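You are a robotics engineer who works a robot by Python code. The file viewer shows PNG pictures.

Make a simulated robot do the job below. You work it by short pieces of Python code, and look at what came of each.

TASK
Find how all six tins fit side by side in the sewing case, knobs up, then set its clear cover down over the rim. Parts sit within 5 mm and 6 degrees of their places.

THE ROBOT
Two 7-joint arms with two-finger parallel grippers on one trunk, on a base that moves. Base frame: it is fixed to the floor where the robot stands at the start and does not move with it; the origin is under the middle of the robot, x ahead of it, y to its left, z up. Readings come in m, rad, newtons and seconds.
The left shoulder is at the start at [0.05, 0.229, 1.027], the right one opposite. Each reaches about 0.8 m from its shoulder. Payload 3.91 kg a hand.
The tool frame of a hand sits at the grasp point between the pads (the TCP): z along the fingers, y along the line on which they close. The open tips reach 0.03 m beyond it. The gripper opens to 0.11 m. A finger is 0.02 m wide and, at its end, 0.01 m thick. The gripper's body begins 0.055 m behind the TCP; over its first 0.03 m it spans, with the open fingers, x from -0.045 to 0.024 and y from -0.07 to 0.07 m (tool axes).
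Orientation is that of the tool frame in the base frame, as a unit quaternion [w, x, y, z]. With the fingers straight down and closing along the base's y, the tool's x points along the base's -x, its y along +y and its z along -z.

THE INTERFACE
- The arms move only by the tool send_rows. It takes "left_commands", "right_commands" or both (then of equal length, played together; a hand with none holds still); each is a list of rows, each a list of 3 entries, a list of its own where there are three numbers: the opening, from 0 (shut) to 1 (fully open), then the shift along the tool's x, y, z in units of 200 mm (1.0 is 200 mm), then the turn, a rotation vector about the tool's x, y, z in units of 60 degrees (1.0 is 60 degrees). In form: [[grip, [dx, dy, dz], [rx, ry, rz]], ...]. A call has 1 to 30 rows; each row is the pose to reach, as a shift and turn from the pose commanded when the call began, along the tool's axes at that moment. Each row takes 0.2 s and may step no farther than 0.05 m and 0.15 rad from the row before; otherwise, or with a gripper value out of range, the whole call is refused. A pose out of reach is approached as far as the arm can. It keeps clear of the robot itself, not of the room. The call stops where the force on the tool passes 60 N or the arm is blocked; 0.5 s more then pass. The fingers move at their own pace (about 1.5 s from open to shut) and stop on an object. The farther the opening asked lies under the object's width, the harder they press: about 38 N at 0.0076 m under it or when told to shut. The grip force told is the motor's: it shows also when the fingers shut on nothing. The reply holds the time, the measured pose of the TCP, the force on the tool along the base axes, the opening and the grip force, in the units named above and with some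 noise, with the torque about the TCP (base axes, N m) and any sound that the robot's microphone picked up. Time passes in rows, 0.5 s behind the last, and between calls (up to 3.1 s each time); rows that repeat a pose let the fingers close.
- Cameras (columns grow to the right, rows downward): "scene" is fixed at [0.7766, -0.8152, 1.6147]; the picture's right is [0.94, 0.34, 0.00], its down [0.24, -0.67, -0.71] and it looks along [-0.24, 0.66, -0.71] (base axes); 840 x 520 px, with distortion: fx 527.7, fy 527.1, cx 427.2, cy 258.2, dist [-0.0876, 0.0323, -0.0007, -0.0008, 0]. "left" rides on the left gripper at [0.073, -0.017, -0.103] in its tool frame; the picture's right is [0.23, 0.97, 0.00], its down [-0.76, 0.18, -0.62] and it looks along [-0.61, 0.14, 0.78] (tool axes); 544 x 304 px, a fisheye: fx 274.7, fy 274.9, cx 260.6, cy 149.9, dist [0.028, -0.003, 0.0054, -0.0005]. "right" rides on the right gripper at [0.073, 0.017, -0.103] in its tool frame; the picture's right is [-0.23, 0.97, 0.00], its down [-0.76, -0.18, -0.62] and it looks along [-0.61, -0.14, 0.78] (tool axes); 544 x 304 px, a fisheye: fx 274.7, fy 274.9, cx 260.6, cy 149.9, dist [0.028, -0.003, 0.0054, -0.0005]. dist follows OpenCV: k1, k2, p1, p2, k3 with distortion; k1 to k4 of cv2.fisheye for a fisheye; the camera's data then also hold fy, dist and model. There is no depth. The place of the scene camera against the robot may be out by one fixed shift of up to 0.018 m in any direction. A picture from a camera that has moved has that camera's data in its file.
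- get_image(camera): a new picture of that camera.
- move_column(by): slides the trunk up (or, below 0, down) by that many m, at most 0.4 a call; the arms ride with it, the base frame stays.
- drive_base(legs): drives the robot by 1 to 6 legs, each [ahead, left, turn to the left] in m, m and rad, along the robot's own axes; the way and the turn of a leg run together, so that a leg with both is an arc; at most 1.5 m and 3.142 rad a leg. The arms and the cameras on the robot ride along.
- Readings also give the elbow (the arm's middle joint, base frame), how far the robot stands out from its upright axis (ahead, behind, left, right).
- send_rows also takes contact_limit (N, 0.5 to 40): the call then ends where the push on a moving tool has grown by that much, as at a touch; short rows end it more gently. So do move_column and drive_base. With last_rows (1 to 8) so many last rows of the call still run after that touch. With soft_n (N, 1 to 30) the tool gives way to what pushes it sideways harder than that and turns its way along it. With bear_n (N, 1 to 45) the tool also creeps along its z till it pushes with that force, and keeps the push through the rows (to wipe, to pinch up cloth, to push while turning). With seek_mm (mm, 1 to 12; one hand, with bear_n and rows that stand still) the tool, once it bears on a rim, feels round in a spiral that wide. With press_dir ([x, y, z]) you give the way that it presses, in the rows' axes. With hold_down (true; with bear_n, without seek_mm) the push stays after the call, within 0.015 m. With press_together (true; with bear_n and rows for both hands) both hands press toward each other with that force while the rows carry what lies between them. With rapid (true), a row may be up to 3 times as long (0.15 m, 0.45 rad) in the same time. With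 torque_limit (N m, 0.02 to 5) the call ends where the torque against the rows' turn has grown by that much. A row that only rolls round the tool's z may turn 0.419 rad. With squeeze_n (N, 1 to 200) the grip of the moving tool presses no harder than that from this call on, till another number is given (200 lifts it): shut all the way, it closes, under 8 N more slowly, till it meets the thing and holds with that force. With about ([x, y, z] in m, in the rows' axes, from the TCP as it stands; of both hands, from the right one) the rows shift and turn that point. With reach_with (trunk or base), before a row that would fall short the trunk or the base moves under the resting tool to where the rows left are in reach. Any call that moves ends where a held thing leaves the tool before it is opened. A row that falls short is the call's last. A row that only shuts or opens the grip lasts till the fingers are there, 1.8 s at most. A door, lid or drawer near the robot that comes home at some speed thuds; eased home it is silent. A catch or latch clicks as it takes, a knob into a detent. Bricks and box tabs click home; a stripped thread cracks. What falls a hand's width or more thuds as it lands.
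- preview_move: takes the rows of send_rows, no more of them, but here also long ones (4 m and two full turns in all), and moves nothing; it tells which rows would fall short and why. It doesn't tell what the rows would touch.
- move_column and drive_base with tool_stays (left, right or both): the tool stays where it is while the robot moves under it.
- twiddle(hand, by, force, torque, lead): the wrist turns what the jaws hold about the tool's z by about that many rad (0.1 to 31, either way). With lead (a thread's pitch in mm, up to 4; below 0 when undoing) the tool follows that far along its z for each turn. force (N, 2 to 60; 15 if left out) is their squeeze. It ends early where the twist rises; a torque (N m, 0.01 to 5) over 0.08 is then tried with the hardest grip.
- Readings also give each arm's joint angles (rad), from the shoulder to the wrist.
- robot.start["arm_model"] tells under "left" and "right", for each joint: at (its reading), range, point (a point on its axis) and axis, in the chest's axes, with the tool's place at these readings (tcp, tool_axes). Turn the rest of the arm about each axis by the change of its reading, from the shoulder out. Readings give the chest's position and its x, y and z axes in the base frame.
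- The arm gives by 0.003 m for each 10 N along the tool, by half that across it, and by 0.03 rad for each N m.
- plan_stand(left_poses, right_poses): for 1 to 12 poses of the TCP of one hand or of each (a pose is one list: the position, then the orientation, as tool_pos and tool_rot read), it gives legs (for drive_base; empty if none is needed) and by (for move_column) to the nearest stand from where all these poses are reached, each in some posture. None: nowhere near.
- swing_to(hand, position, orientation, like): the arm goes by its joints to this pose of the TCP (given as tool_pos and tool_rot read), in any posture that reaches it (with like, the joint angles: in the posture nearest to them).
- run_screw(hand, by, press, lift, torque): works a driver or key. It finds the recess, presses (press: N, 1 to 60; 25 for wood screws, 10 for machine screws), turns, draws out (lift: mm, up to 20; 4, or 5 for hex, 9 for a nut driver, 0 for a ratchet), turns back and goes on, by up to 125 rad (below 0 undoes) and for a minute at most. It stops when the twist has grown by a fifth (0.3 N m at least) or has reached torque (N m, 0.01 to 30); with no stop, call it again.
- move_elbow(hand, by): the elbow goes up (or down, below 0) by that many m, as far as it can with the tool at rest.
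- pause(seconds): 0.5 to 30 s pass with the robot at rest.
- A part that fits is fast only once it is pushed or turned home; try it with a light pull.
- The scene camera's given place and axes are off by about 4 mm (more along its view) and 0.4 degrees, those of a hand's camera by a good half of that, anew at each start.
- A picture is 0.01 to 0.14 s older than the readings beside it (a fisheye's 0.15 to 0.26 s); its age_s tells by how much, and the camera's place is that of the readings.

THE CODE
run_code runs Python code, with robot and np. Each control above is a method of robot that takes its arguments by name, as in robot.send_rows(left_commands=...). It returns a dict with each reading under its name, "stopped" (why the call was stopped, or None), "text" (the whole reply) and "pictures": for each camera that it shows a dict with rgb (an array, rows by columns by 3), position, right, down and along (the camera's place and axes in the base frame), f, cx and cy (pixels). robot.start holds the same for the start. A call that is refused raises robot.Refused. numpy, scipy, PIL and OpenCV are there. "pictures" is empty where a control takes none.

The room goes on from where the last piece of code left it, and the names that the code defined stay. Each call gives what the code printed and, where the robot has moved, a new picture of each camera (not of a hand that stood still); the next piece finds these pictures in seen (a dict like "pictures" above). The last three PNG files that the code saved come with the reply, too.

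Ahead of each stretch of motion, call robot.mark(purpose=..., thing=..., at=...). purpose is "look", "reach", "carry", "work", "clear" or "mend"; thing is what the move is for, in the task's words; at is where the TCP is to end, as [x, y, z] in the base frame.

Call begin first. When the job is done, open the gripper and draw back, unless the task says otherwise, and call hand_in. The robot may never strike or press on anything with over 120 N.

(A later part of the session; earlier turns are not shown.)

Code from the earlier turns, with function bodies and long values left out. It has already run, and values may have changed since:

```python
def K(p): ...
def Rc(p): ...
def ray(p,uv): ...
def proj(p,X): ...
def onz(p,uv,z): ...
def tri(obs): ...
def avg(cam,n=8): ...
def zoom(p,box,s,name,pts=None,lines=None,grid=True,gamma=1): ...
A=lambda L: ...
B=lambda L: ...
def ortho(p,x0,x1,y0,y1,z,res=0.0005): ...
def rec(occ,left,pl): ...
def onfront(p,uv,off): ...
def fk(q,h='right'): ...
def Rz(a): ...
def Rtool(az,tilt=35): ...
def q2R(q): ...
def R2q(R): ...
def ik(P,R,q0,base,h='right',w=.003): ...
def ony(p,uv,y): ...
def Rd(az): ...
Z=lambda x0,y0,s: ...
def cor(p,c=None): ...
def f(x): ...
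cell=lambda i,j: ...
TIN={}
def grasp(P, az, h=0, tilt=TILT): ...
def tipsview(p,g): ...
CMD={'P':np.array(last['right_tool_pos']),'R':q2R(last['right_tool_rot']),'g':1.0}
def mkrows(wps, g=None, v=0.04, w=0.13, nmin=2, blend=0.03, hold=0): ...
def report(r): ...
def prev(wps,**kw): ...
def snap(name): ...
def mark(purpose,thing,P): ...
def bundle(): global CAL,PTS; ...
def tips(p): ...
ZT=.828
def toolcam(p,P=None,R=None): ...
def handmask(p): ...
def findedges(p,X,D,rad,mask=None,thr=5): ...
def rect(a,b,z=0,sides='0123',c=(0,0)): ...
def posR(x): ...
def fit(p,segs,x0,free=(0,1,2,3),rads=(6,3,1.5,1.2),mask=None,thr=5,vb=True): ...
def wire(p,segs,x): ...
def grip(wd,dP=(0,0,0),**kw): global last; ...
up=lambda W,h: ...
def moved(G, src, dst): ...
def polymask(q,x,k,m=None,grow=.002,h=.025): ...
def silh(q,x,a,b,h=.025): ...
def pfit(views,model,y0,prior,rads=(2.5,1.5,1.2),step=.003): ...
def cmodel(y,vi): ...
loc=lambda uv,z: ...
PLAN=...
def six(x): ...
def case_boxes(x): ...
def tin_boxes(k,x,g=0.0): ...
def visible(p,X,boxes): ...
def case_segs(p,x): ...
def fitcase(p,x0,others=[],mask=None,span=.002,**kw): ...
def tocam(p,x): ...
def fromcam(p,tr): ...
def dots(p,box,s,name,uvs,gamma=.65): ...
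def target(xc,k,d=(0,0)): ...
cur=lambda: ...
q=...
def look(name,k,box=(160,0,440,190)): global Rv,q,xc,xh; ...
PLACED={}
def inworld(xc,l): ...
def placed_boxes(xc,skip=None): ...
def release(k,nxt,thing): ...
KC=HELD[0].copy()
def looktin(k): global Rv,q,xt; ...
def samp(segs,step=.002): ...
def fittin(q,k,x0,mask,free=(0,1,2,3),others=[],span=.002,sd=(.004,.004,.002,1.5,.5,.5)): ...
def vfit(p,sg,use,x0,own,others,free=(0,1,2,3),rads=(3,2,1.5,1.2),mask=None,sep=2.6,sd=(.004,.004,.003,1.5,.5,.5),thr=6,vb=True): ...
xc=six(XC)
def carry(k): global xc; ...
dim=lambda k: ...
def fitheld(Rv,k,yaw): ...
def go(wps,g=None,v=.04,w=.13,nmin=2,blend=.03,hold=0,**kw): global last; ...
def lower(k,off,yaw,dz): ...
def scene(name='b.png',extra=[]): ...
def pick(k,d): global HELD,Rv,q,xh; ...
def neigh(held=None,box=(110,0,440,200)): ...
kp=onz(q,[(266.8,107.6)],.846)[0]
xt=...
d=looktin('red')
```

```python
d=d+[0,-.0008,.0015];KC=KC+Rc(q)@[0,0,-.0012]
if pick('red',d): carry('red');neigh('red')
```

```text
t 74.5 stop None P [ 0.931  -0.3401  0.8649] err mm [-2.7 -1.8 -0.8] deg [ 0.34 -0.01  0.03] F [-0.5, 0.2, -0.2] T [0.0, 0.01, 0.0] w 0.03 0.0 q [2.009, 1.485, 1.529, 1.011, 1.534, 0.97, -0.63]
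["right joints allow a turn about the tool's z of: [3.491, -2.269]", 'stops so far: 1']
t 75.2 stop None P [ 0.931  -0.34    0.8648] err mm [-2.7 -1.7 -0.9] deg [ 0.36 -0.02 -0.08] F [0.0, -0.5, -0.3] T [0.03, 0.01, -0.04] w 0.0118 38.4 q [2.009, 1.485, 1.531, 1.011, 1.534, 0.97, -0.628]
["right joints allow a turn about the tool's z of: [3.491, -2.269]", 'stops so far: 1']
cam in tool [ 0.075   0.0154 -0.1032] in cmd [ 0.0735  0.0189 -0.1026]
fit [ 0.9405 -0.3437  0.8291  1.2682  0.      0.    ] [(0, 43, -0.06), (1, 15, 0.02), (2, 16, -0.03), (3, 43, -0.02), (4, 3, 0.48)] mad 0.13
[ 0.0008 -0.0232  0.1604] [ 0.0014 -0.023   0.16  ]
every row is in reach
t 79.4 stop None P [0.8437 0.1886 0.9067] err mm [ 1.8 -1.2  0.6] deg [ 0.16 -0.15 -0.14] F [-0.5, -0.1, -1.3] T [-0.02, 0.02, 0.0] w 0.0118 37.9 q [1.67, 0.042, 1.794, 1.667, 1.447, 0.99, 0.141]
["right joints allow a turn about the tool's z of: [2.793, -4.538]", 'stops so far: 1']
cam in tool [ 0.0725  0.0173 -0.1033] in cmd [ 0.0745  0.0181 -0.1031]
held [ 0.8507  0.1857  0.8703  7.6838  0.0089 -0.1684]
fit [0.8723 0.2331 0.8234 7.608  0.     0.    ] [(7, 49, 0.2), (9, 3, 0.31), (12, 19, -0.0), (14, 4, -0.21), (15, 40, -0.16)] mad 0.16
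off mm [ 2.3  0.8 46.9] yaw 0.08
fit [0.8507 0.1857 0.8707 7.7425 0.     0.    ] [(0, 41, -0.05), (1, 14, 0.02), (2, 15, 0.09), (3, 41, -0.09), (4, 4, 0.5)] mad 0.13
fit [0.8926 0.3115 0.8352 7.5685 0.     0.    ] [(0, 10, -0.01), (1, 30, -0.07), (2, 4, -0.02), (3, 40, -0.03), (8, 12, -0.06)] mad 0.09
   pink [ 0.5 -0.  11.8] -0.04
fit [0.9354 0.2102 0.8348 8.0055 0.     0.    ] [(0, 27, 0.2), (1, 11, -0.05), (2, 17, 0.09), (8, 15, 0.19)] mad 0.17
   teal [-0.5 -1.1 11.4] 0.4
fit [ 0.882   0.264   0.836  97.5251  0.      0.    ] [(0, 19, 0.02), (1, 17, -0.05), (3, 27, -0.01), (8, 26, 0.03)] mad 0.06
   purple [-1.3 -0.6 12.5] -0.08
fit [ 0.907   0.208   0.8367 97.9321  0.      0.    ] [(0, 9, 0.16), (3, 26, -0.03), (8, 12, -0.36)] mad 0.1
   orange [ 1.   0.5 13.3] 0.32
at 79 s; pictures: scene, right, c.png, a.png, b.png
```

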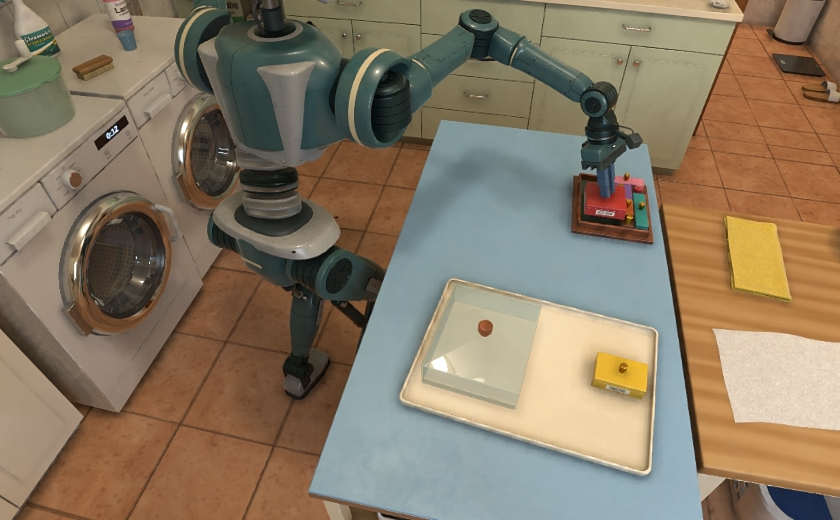

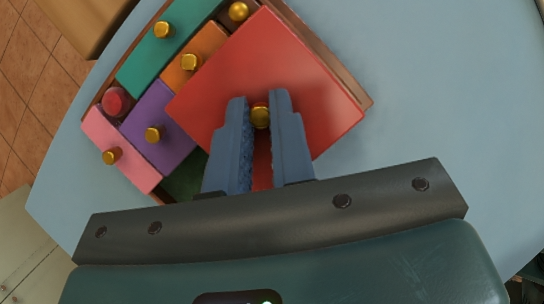

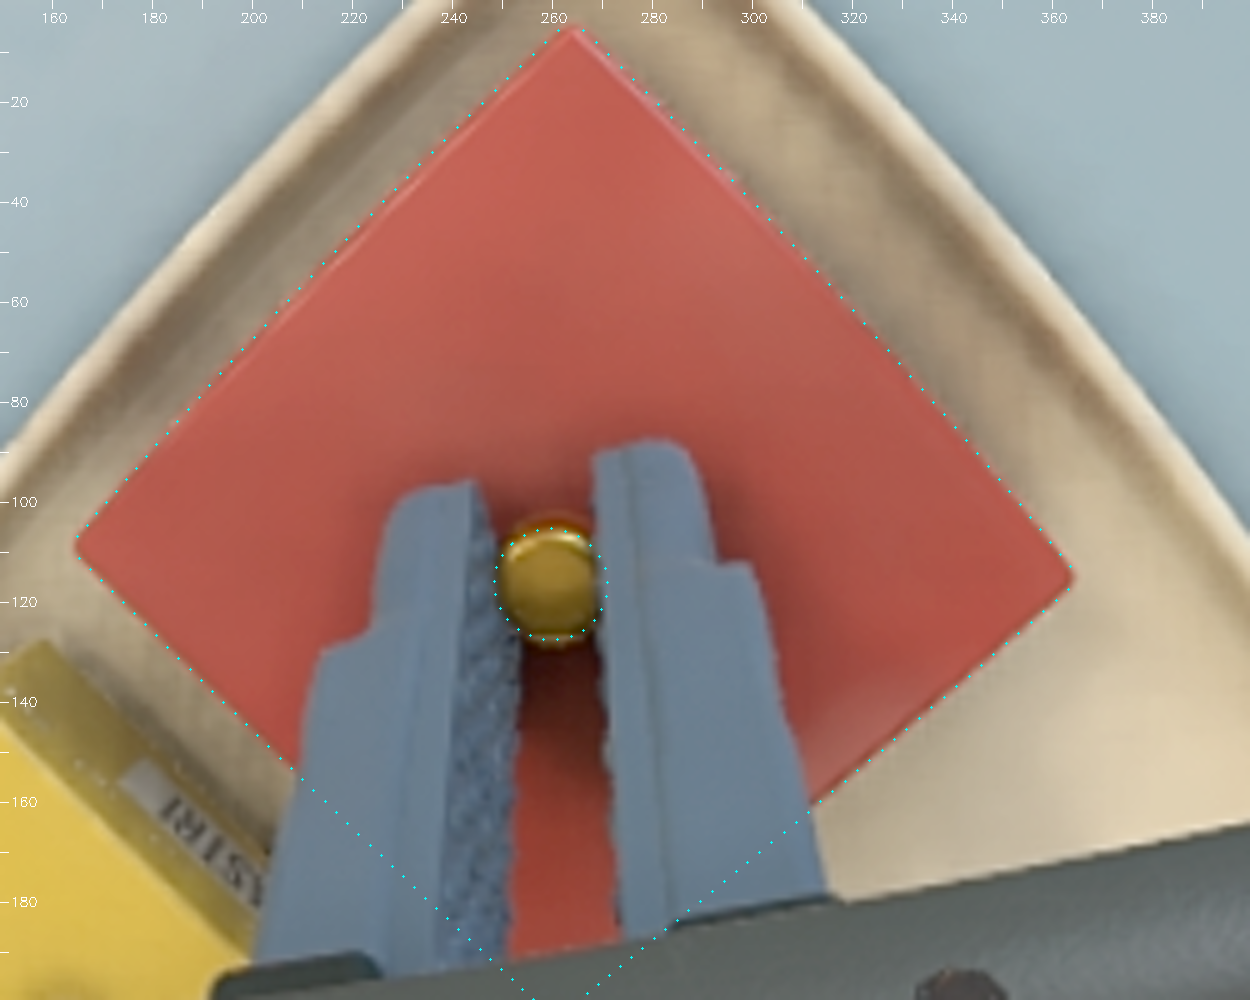

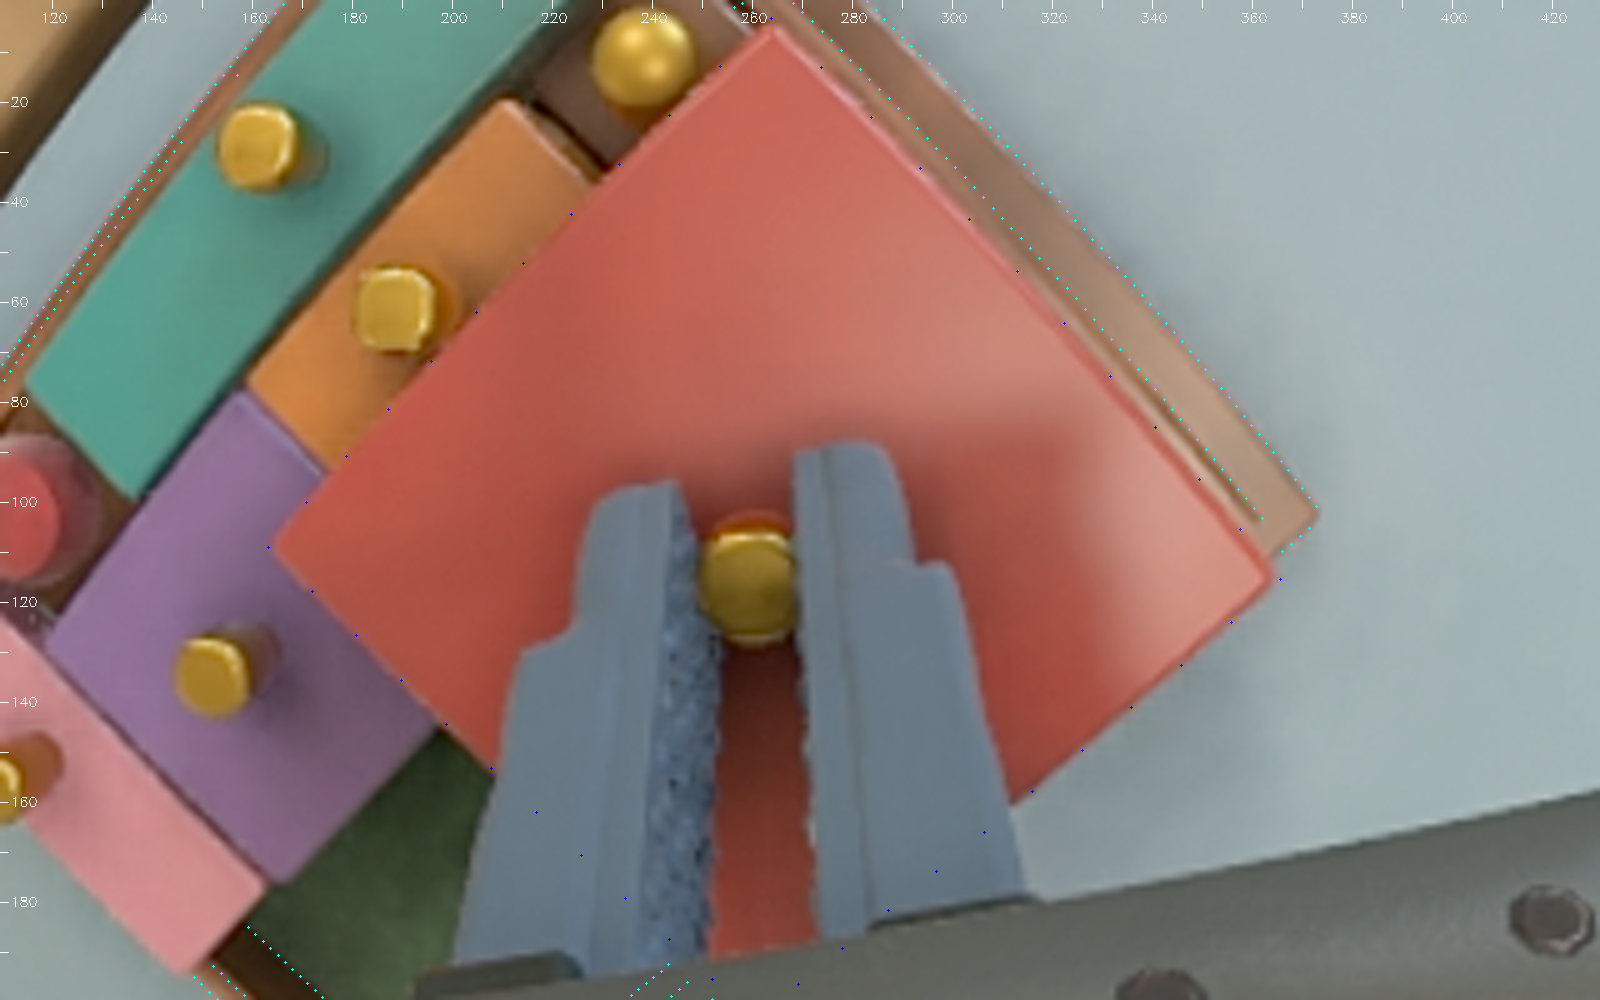

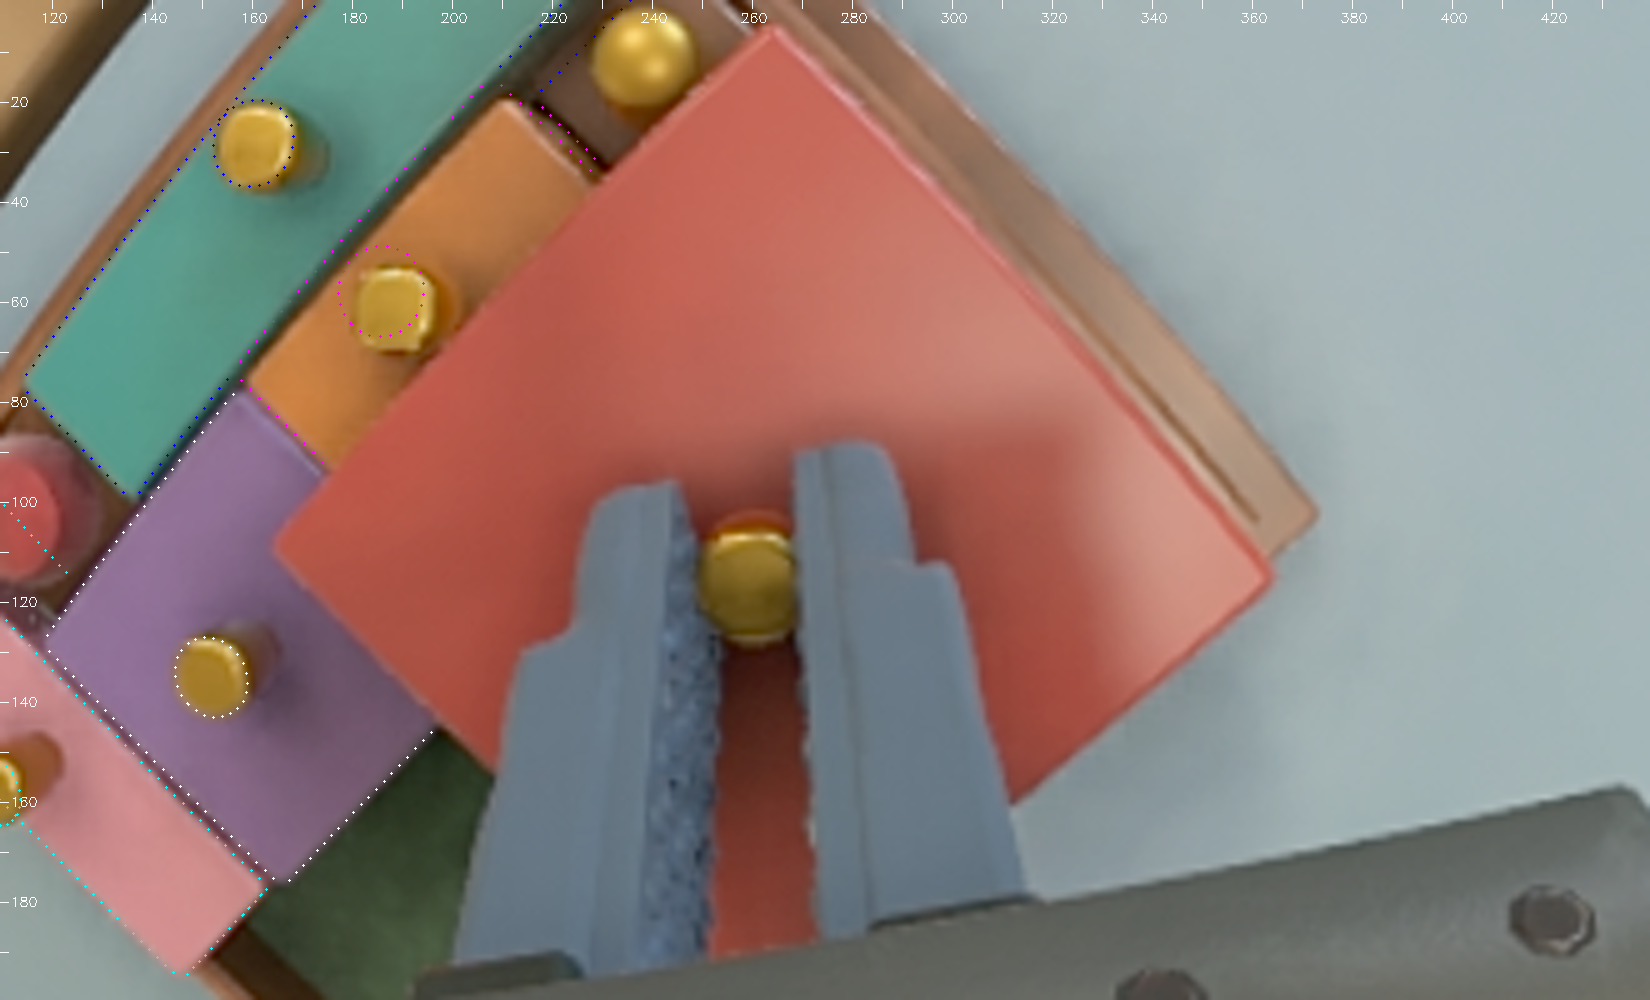

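```python
print((onz(q,[(188.3,61.3),(160.8,28.7),(151.6,134.6)],xc[2]+.0285)-xc[:3])@Rz(xc[3]))
PLACED['orange'][:2]=[.029,-.030];PLACED['purple'][:2]=[.0141,.0294]
lower('red',(3.1,1.1),0,.0345)
```

```text
[[ 0.0285 -0.0287  0.0285]
 [ 0.0588 -0.0312  0.0285]
 [ 0.0141  0.0297  0.0285]]
t 81.6 stop None P [0.8395 0.1878 0.8722] err mm [ 0.6 -0.5  0.6] deg [ 0.29 -0.18 -0.23] F [1.6, 0.2, -0.6] T [0.03, -0.08, 0.01] w 0.0118 37.8 q [1.614, 0.045, 1.854, 1.662, 1.51, 0.935, 0.133]
["right joints allow a turn about the tool's z of: [2.793, -3.142]", 'stops so far: 1']
cam in tool [ 0.0738  0.0178 -0.1037] in cmd [ 0.0745  0.0188 -0.104 ]
held [ 0.8475  0.1837  0.8366  7.6931  0.0084 -0.3059]
fit [0.8737 0.2329 0.8283 7.6762 0.     0.    ] [(7, 43, 0.04), (14, 25, 0.05), (15, 36, -0.09)] mad 0.09
off mm [-2.4 -0.3  8.3] yaw 0.02
at 82 s; pictures: scene, right, a.png
```

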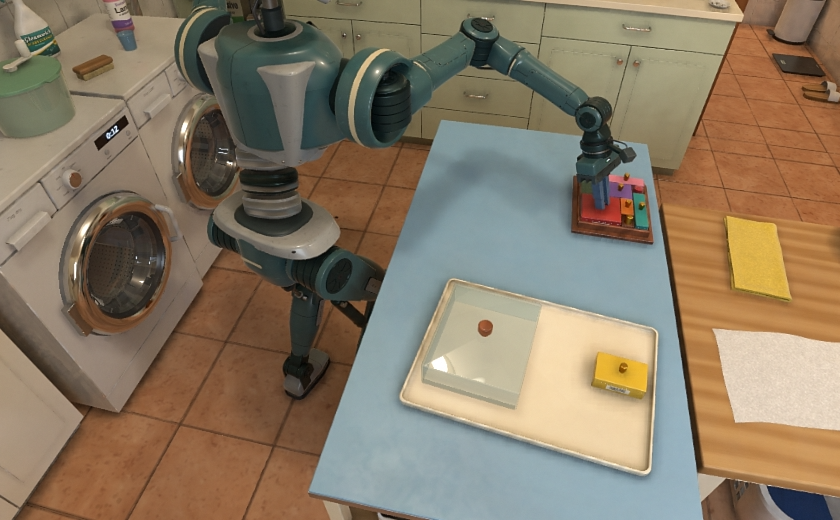

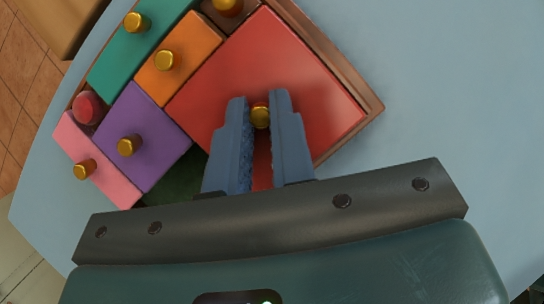

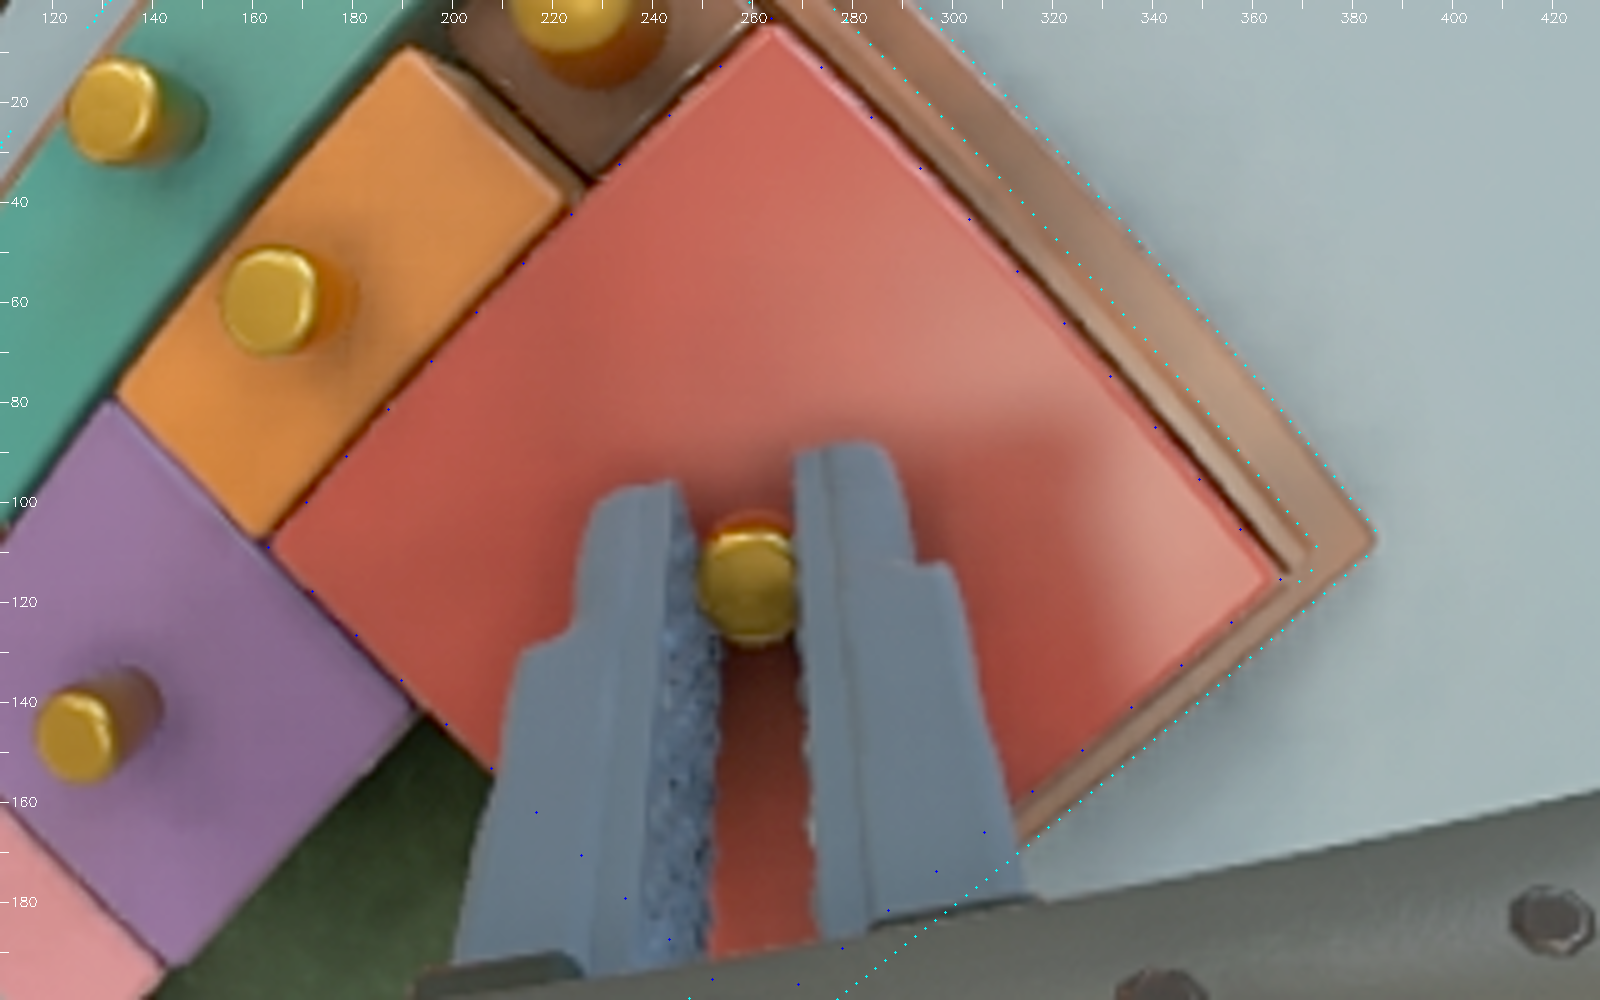

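```python
def release(k,nxt,thing,dz=0,hov=.035,g=.03,lift=.06):
    mark('clear',k+' tin',CMD['P']+[0,0,lift]);grip(.021,np.array([0,0,dz]))
    mark('reach',thing,nxt[0]);path=[up(cur(),lift),up(nxt,hov+.035),up(nxt,hov)]
    pv=robot.preview_move(right_commands=mkrows(path)[0])['text'];print(pv)
    if pv.startswith('every'): go(path,g=g,blend=.025)
PLACED['red']=np.array([-.031,-.0452,.012,0])
release('red',grasp(np.r_[TIN['yellow'][:2]+[0,.0015],ZT],PLAN['yellow'][1]),'yellow tin',dz=-.0005)
d=looktin('yellow')
```

```text
t 82.2 stop None P [0.8392 0.188  0.8713] err mm [ 0.3 -0.3  0.2] deg [ 0.3  -0.2  -0.36] F [0.0, 0.1, 2.0] T [0.02, -0.04, 0.01] w 0.0206 0.1 q [1.613, 0.045, 1.855, 1.662, 1.513, 0.932, 0.131]
["right joints allow a turn about the tool's z of: [2.793, -3.142]", 'stops so far: 1']
every row is in reach
t 85.8 stop None P [ 0.9295 -0.2423  0.8981] err mm [-2.6 -3.5  0.4] deg [ 0.05 -0.01 -0.03] F [-0.4, 0.2, 0.4] T [0.02, 0.0, -0.01] w 0.0296 0.1 q [1.84, 1.133, 1.644, 1.332, 1.52, 0.967, -0.398]
["right joints allow a turn about the tool's z of: [3.316, -2.618]", 'stops so far: 1']
cam in tool [ 0.0736  0.0175 -0.103 ] in cmd [ 0.074   0.0219 -0.1032]
fit [ 0.9362 -0.2467  0.8273  0.9404  0.      0.    ] [(0, 26, -0.03), (1, 21, -0.05), (2, 1, -0.02), (3, 1, -0.47), (8, 23, 0.09)] mad 0.08
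to go [ 0.0003  0.0018 -0.0348]
at 86 s; pictures: scene, right, a.png
```

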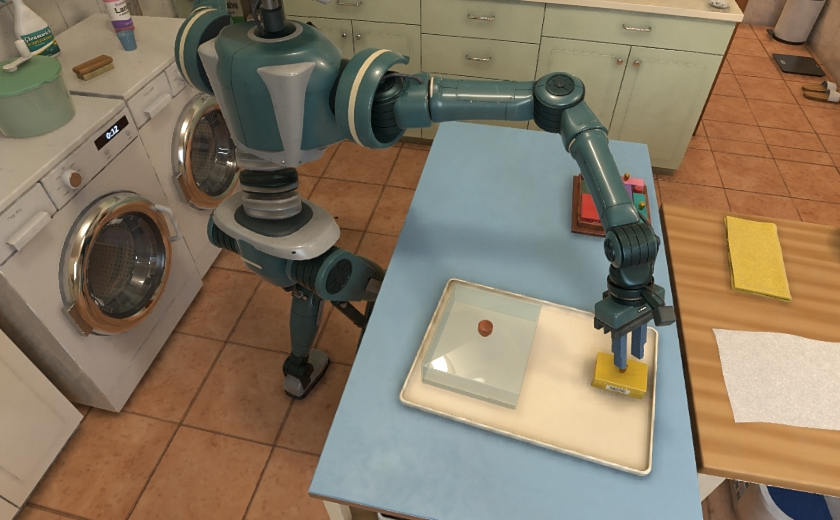

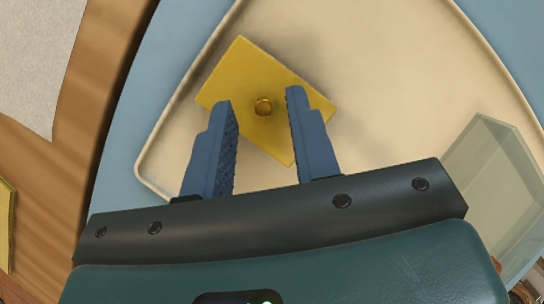

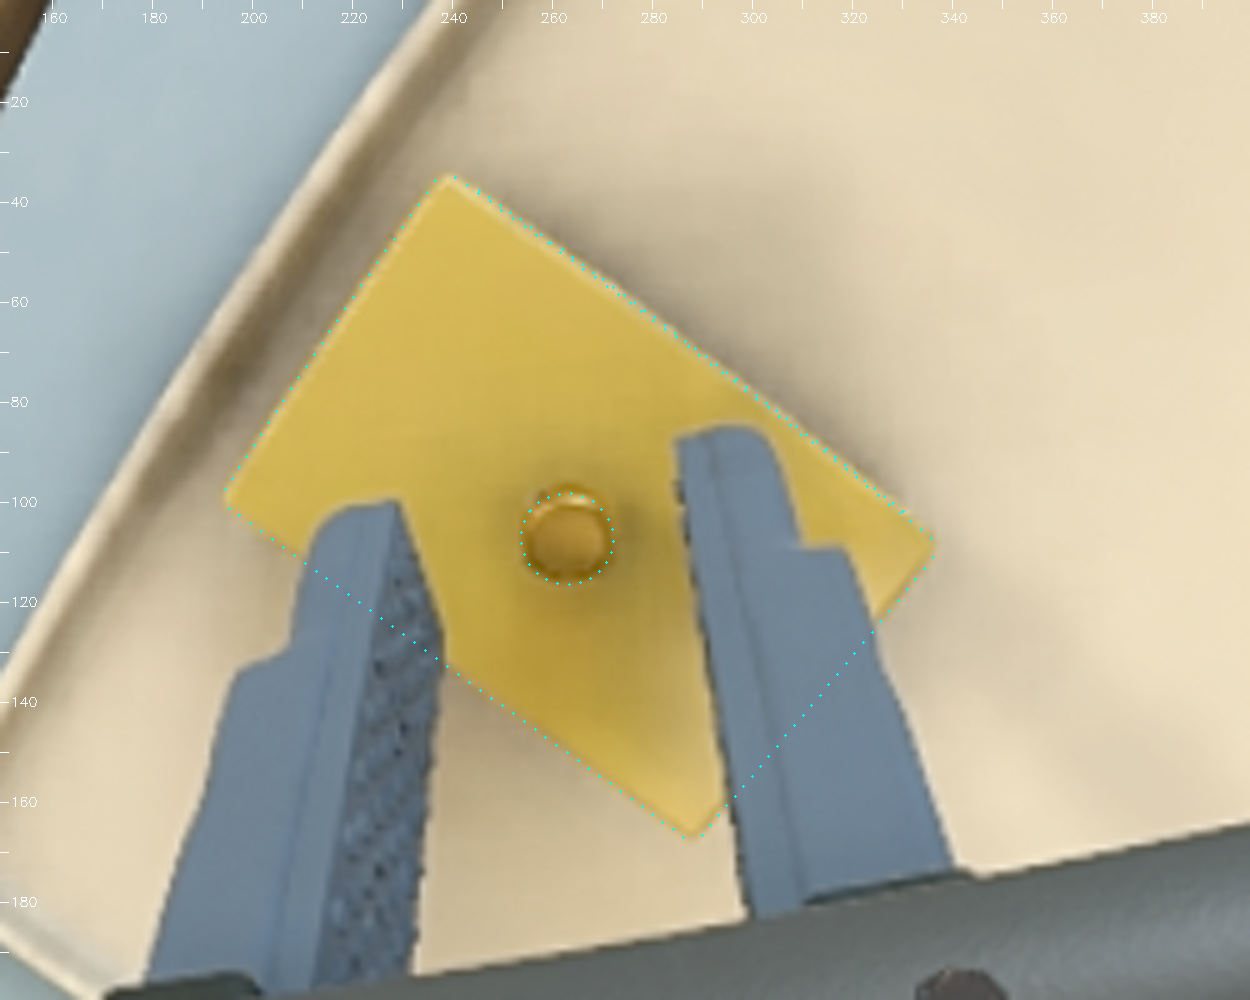

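```python
if pick('yellow',d+[0,-.0005,.001]): carry('yellow');neigh('yellow')
```

```text
t 87.1 stop None P [ 0.931  -0.238   0.8651] err mm [-1.4 -0.5  0.7] deg [ 0.01 -0.11 -0.02] F [0.3, 0.0, 1.3] T [0.02, 0.02, -0.03] w 0.0296 0.0 q [1.826, 1.162, 1.759, 1.307, 1.494, 0.866, -0.394]
["right joints allow a turn about the tool's z of: [3.316, -2.618]", 'stops so far: 1']
t 87.8 stop None P [ 0.93   -0.2387  0.8645] err mm [-2.4 -1.2  0.1] deg [-0.06  0.03 -0.05] F [-2.6, -1.0, 2.2] T [-0.01, 0.0, -0.01] w 0.0117 37.8 q [1.826, 1.161, 1.761, 1.309, 1.494, 0.864, -0.398]
["right joints allow a turn about the tool's z of: [3.316, -2.618]", 'stops so far: 1']
cam in tool [ 0.0731  0.0157 -0.1029] in cmd [ 0.0721  0.0181 -0.1034]
fit [ 0.9382 -0.2437  0.8285  1.5839  0.      0.    ] [(0, 28, -0.0), (1, 12, -0.03), (2, 12, 0.11), (3, 43, -0.11), (4, 4, 0.84)] mad 0.13
[ 0.0008 -0.0235  0.1597] [ 0.0014 -0.023   0.16  ]
every row is in reach
t 91.8 stop None P [0.8187 0.2652 0.9041] err mm [ 2.1 -0.6 -1.3] deg [-0.06  0.04 -0.4 ] F [-0.1, -1.2, -0.7] T [-0.01, 0.0, -0.02] w 0.0117 37.9 q [1.838, 0.093, 1.951, 1.681, 1.705, 1.066, -1.415]
["right joints allow a turn about the tool's z of: [4.363, -1.571]", 'stops so far: 1']
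cam in tool [ 0.0723  0.0173 -0.1054] in cmd [ 0.0725  0.0196 -0.1038]
held [ 0.8229  0.2711  0.8702 97.2961 -0.2787  0.1777]
fit [0.8716 0.2344 0.8235 7.5743 0.     0.    ] [(3, 3, -0.41), (5, 5, 0.18), (7, 4, 0.41), (12, 51, -0.04), (13, 46, -0.06), (14, 1, -0.46)] mad 0.07
off mm [ 1.6 -2.2 46.7] yaw -0.28
fit [ 0.8229  0.271   0.8702 97.126   0.      0.    ] [(0, 28, 0.01), (1, 12, -0.0), (2, 12, -0.03), (3, 43, -0.02), (4, 2, -0.75)] mad 0.11
fit [0.891  0.3129 0.8356 7.1625 0.     0.    ] [(1, 11, -0.02)] mad 0.1
   pink [-0.4  0.3 12. ] -0.41
fit [0.9356 0.2108 0.8322 7.7042 0.     0.    ] [(0, 39, 0.07), (1, 4, -0.24), (2, 55, -0.05), (3, 11, 0.2), (8, 15, 0.08)] mad 0.08
   teal [ 0.3 -1.8  8.7] 0.13
fit [ 0.8815  0.2662  0.8337 98.0085  0.      0.    ] [(0, 21, -0.04), (2, 27, -0.04), (3, 19, -0.06), (8, 19, 0.56)] mad 0.17
   purple [-1.   0.2 10.2] 0.43
fit [ 0.9043  0.209   0.8331 97.4426  0.      0.    ] [(1, 27, -0.04), (2, 11, -0.03), (3, 27, -0.06), (8, 23, 0.54)] mad 0.09
   orange [-1.   0.5  9.5] -0.13
fit [0.8468 0.1848 0.8355 7.7122 0.     0.    ] [(0, 41, -0.01), (1, 12, 0.06)] mad 0.08
   red [-1.1 -0.9 12. ] 0.14
at 92 s; pictures: scene, right, c.png, a.png, b.png
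```

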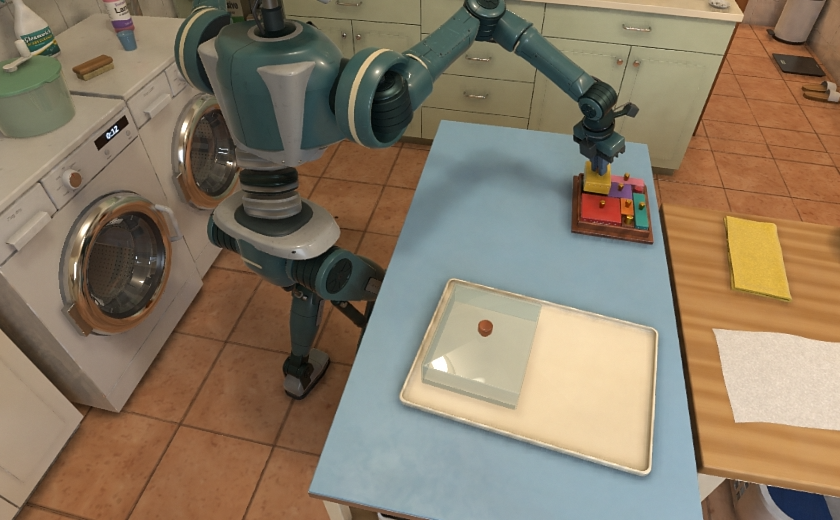

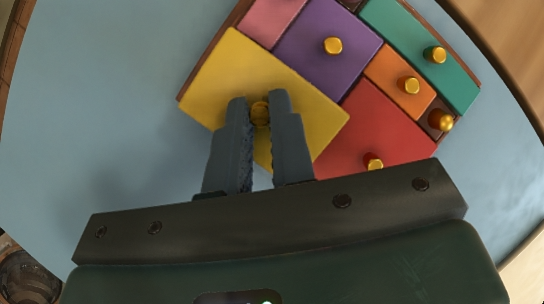

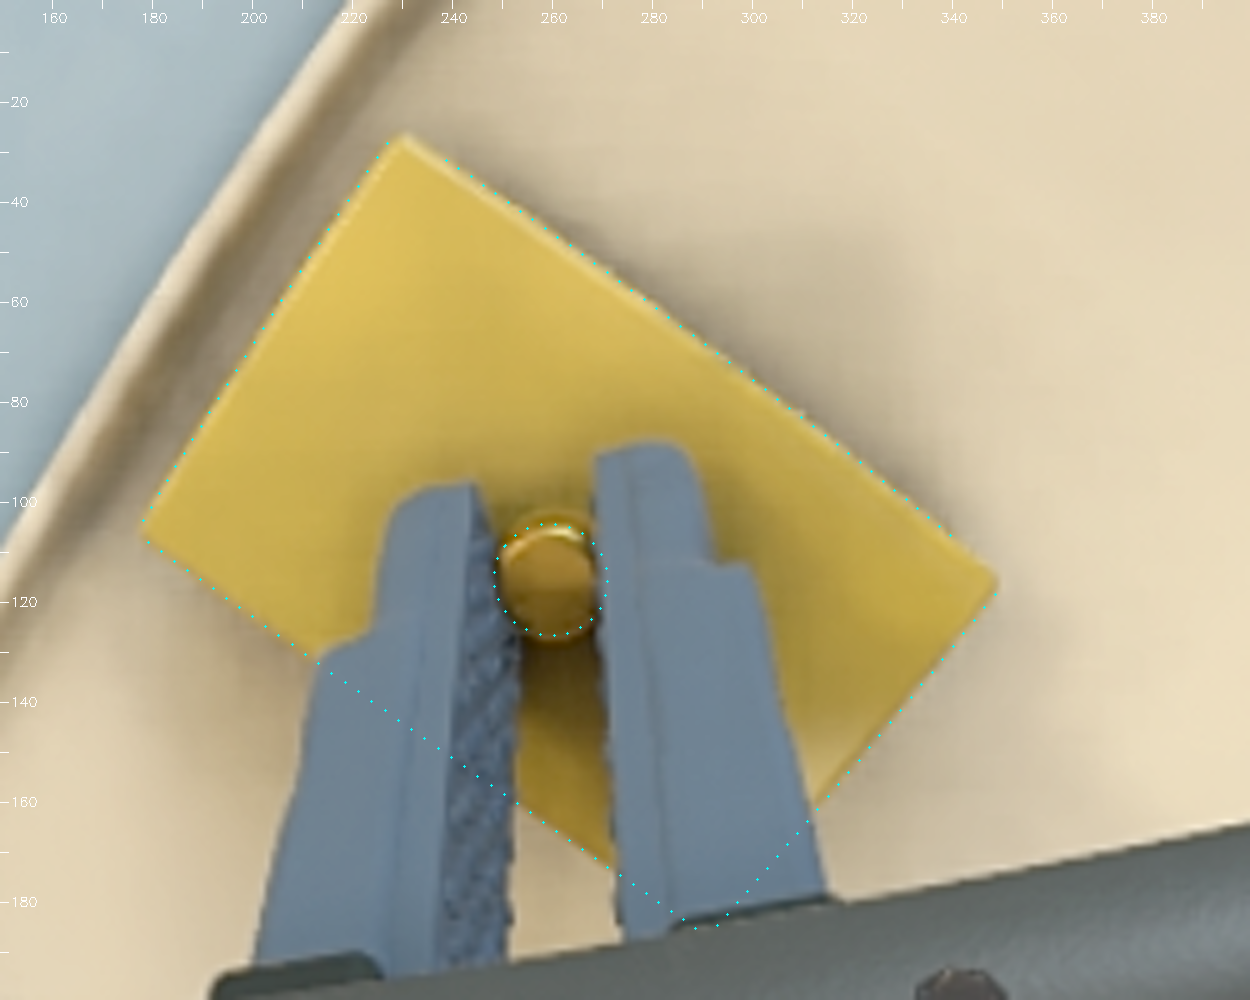

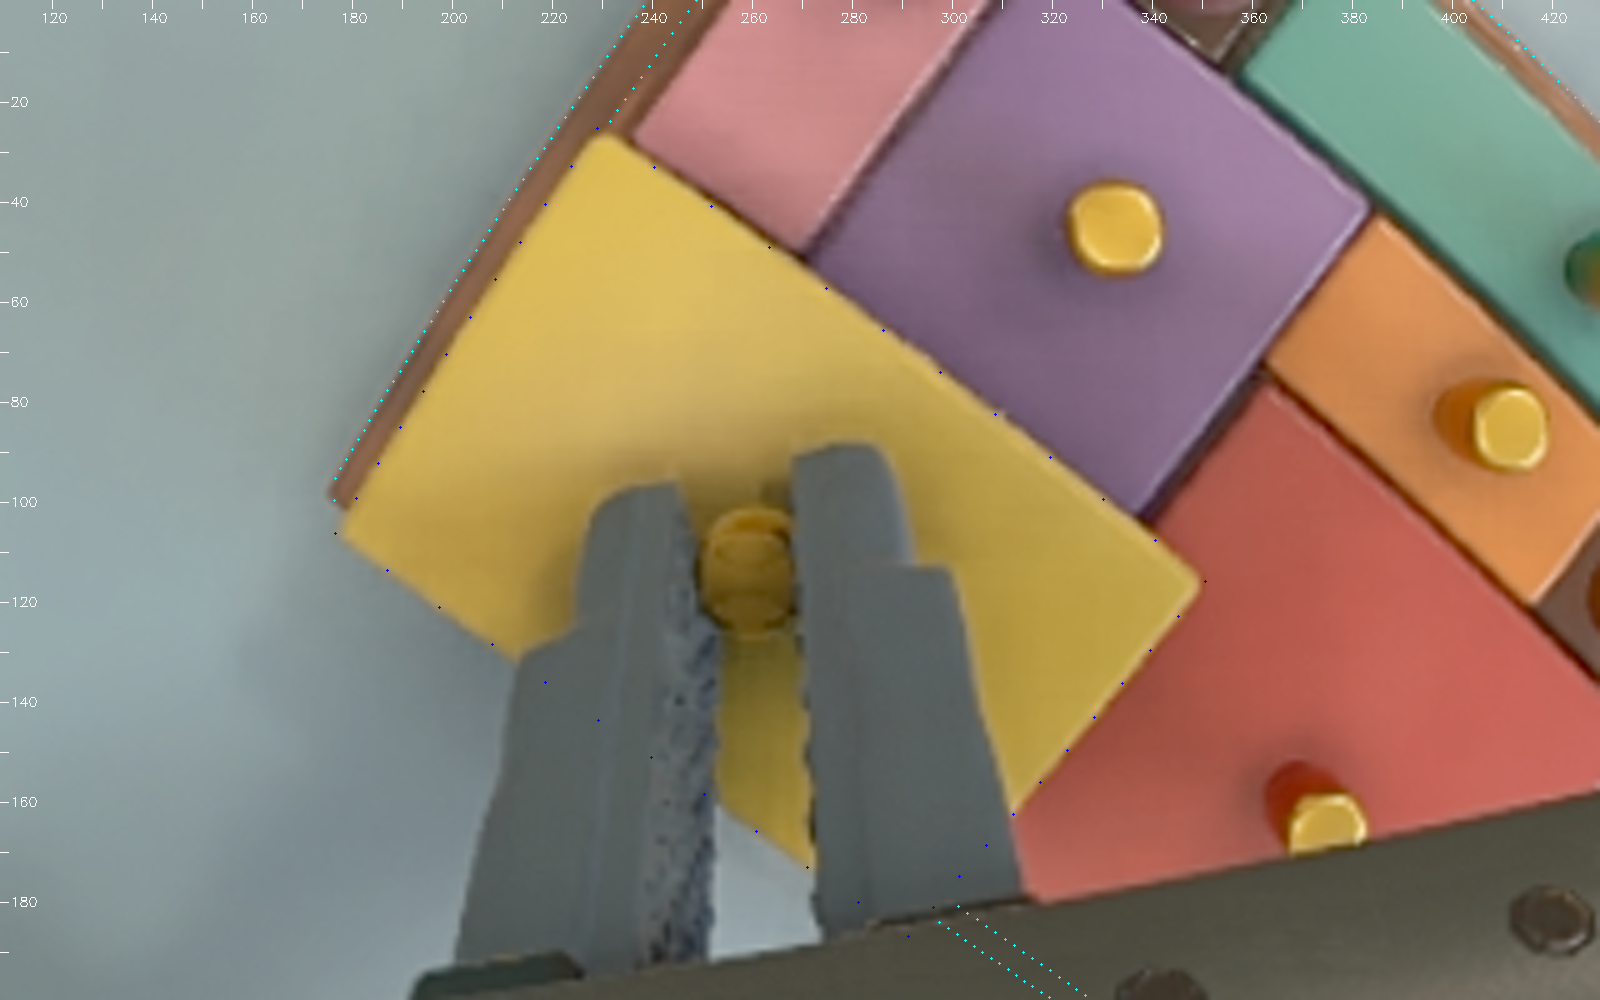

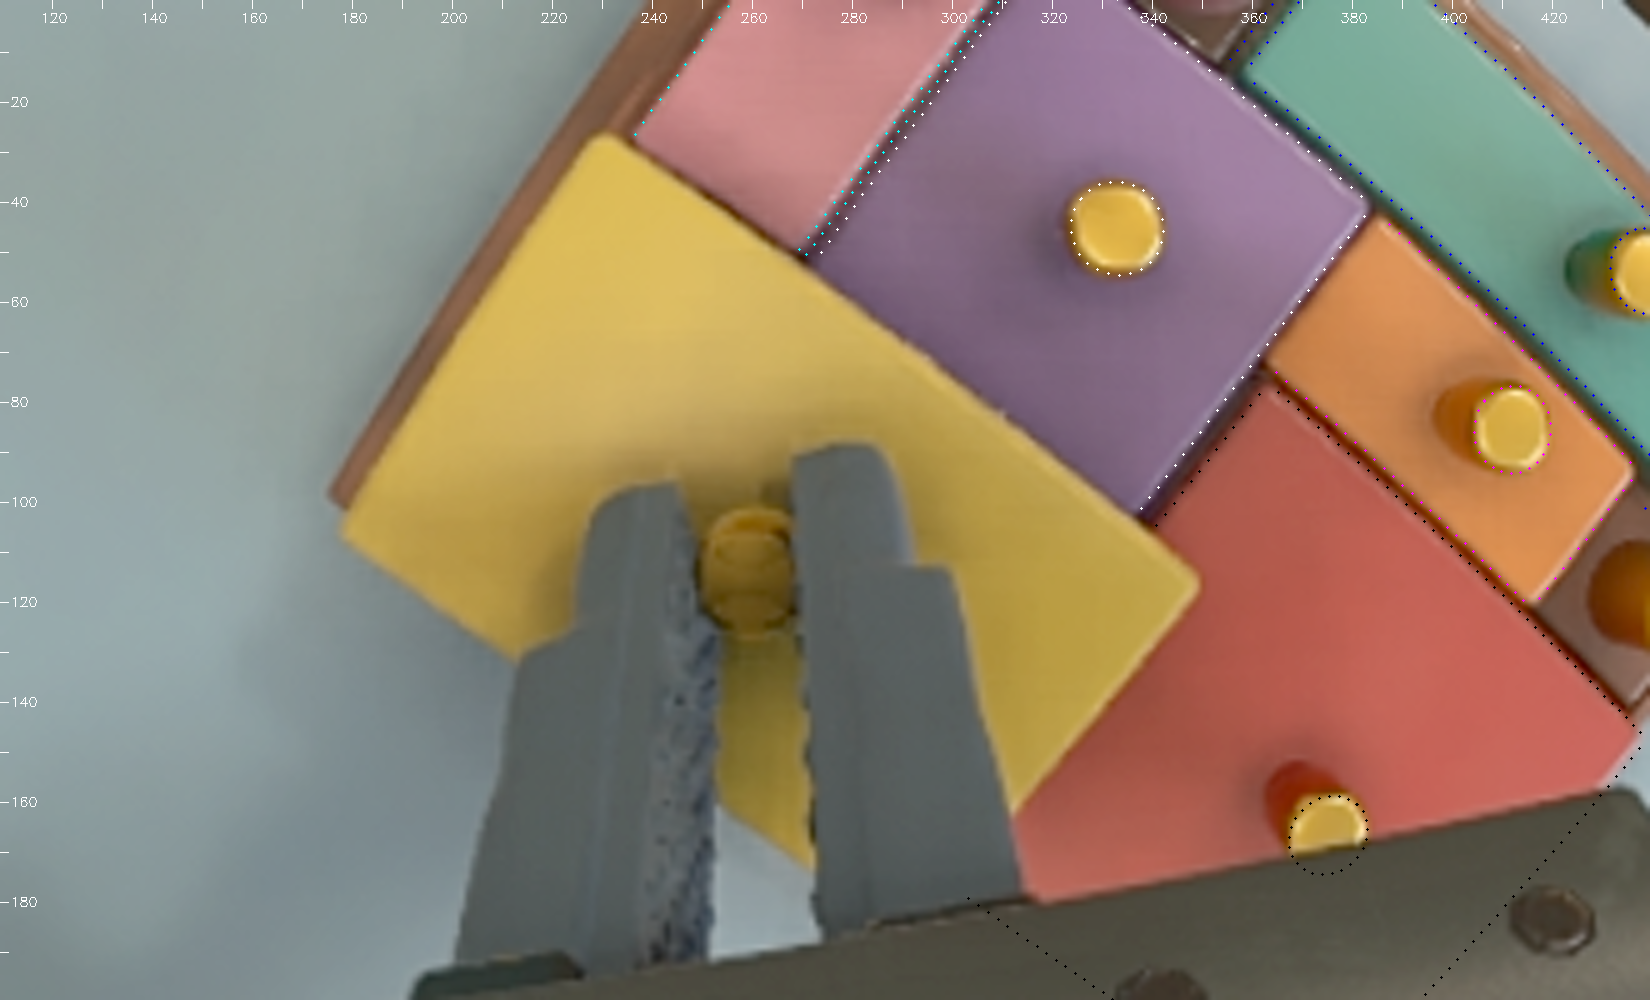

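```python
lower('yellow',(2.0,-1.7),-.45,.035)
```

```text
t 94.1 stop None P [0.8153 0.2661 0.8724] err mm [ 0.9 -1.1  2. ] deg [-0.09 -0.02 -0.45] F [-0.8, -0.6, 1.3] T [-0.04, 0.09, -0.05] w 0.0117 38.1 q [1.777, 0.108, 2.007, 1.662, 1.775, 1.03, -1.456]
["right joints allow a turn about the tool's z of: [4.363, -1.571]", 'stops so far: 1']
cam in tool [ 0.0727  0.0188 -0.1023] in cmd [ 0.0729  0.0203 -0.1043]
held [ 0.8218  0.2726  0.8357 97.825  -0.1763  0.0558]
fit [0.8721 0.2333 0.8238 7.5033 0.     0.    ] [(4, 1, 0.2), (5, 15, 0.11), (6, 3, 0.52), (7, 4, -0.04), (13, 42, -0.12), (14, 18, -0.02)] mad 0.11
off mm [ 0.2  0.6 11.9] yaw 0.32
at 94 s; pictures: scene, right, a.png
```

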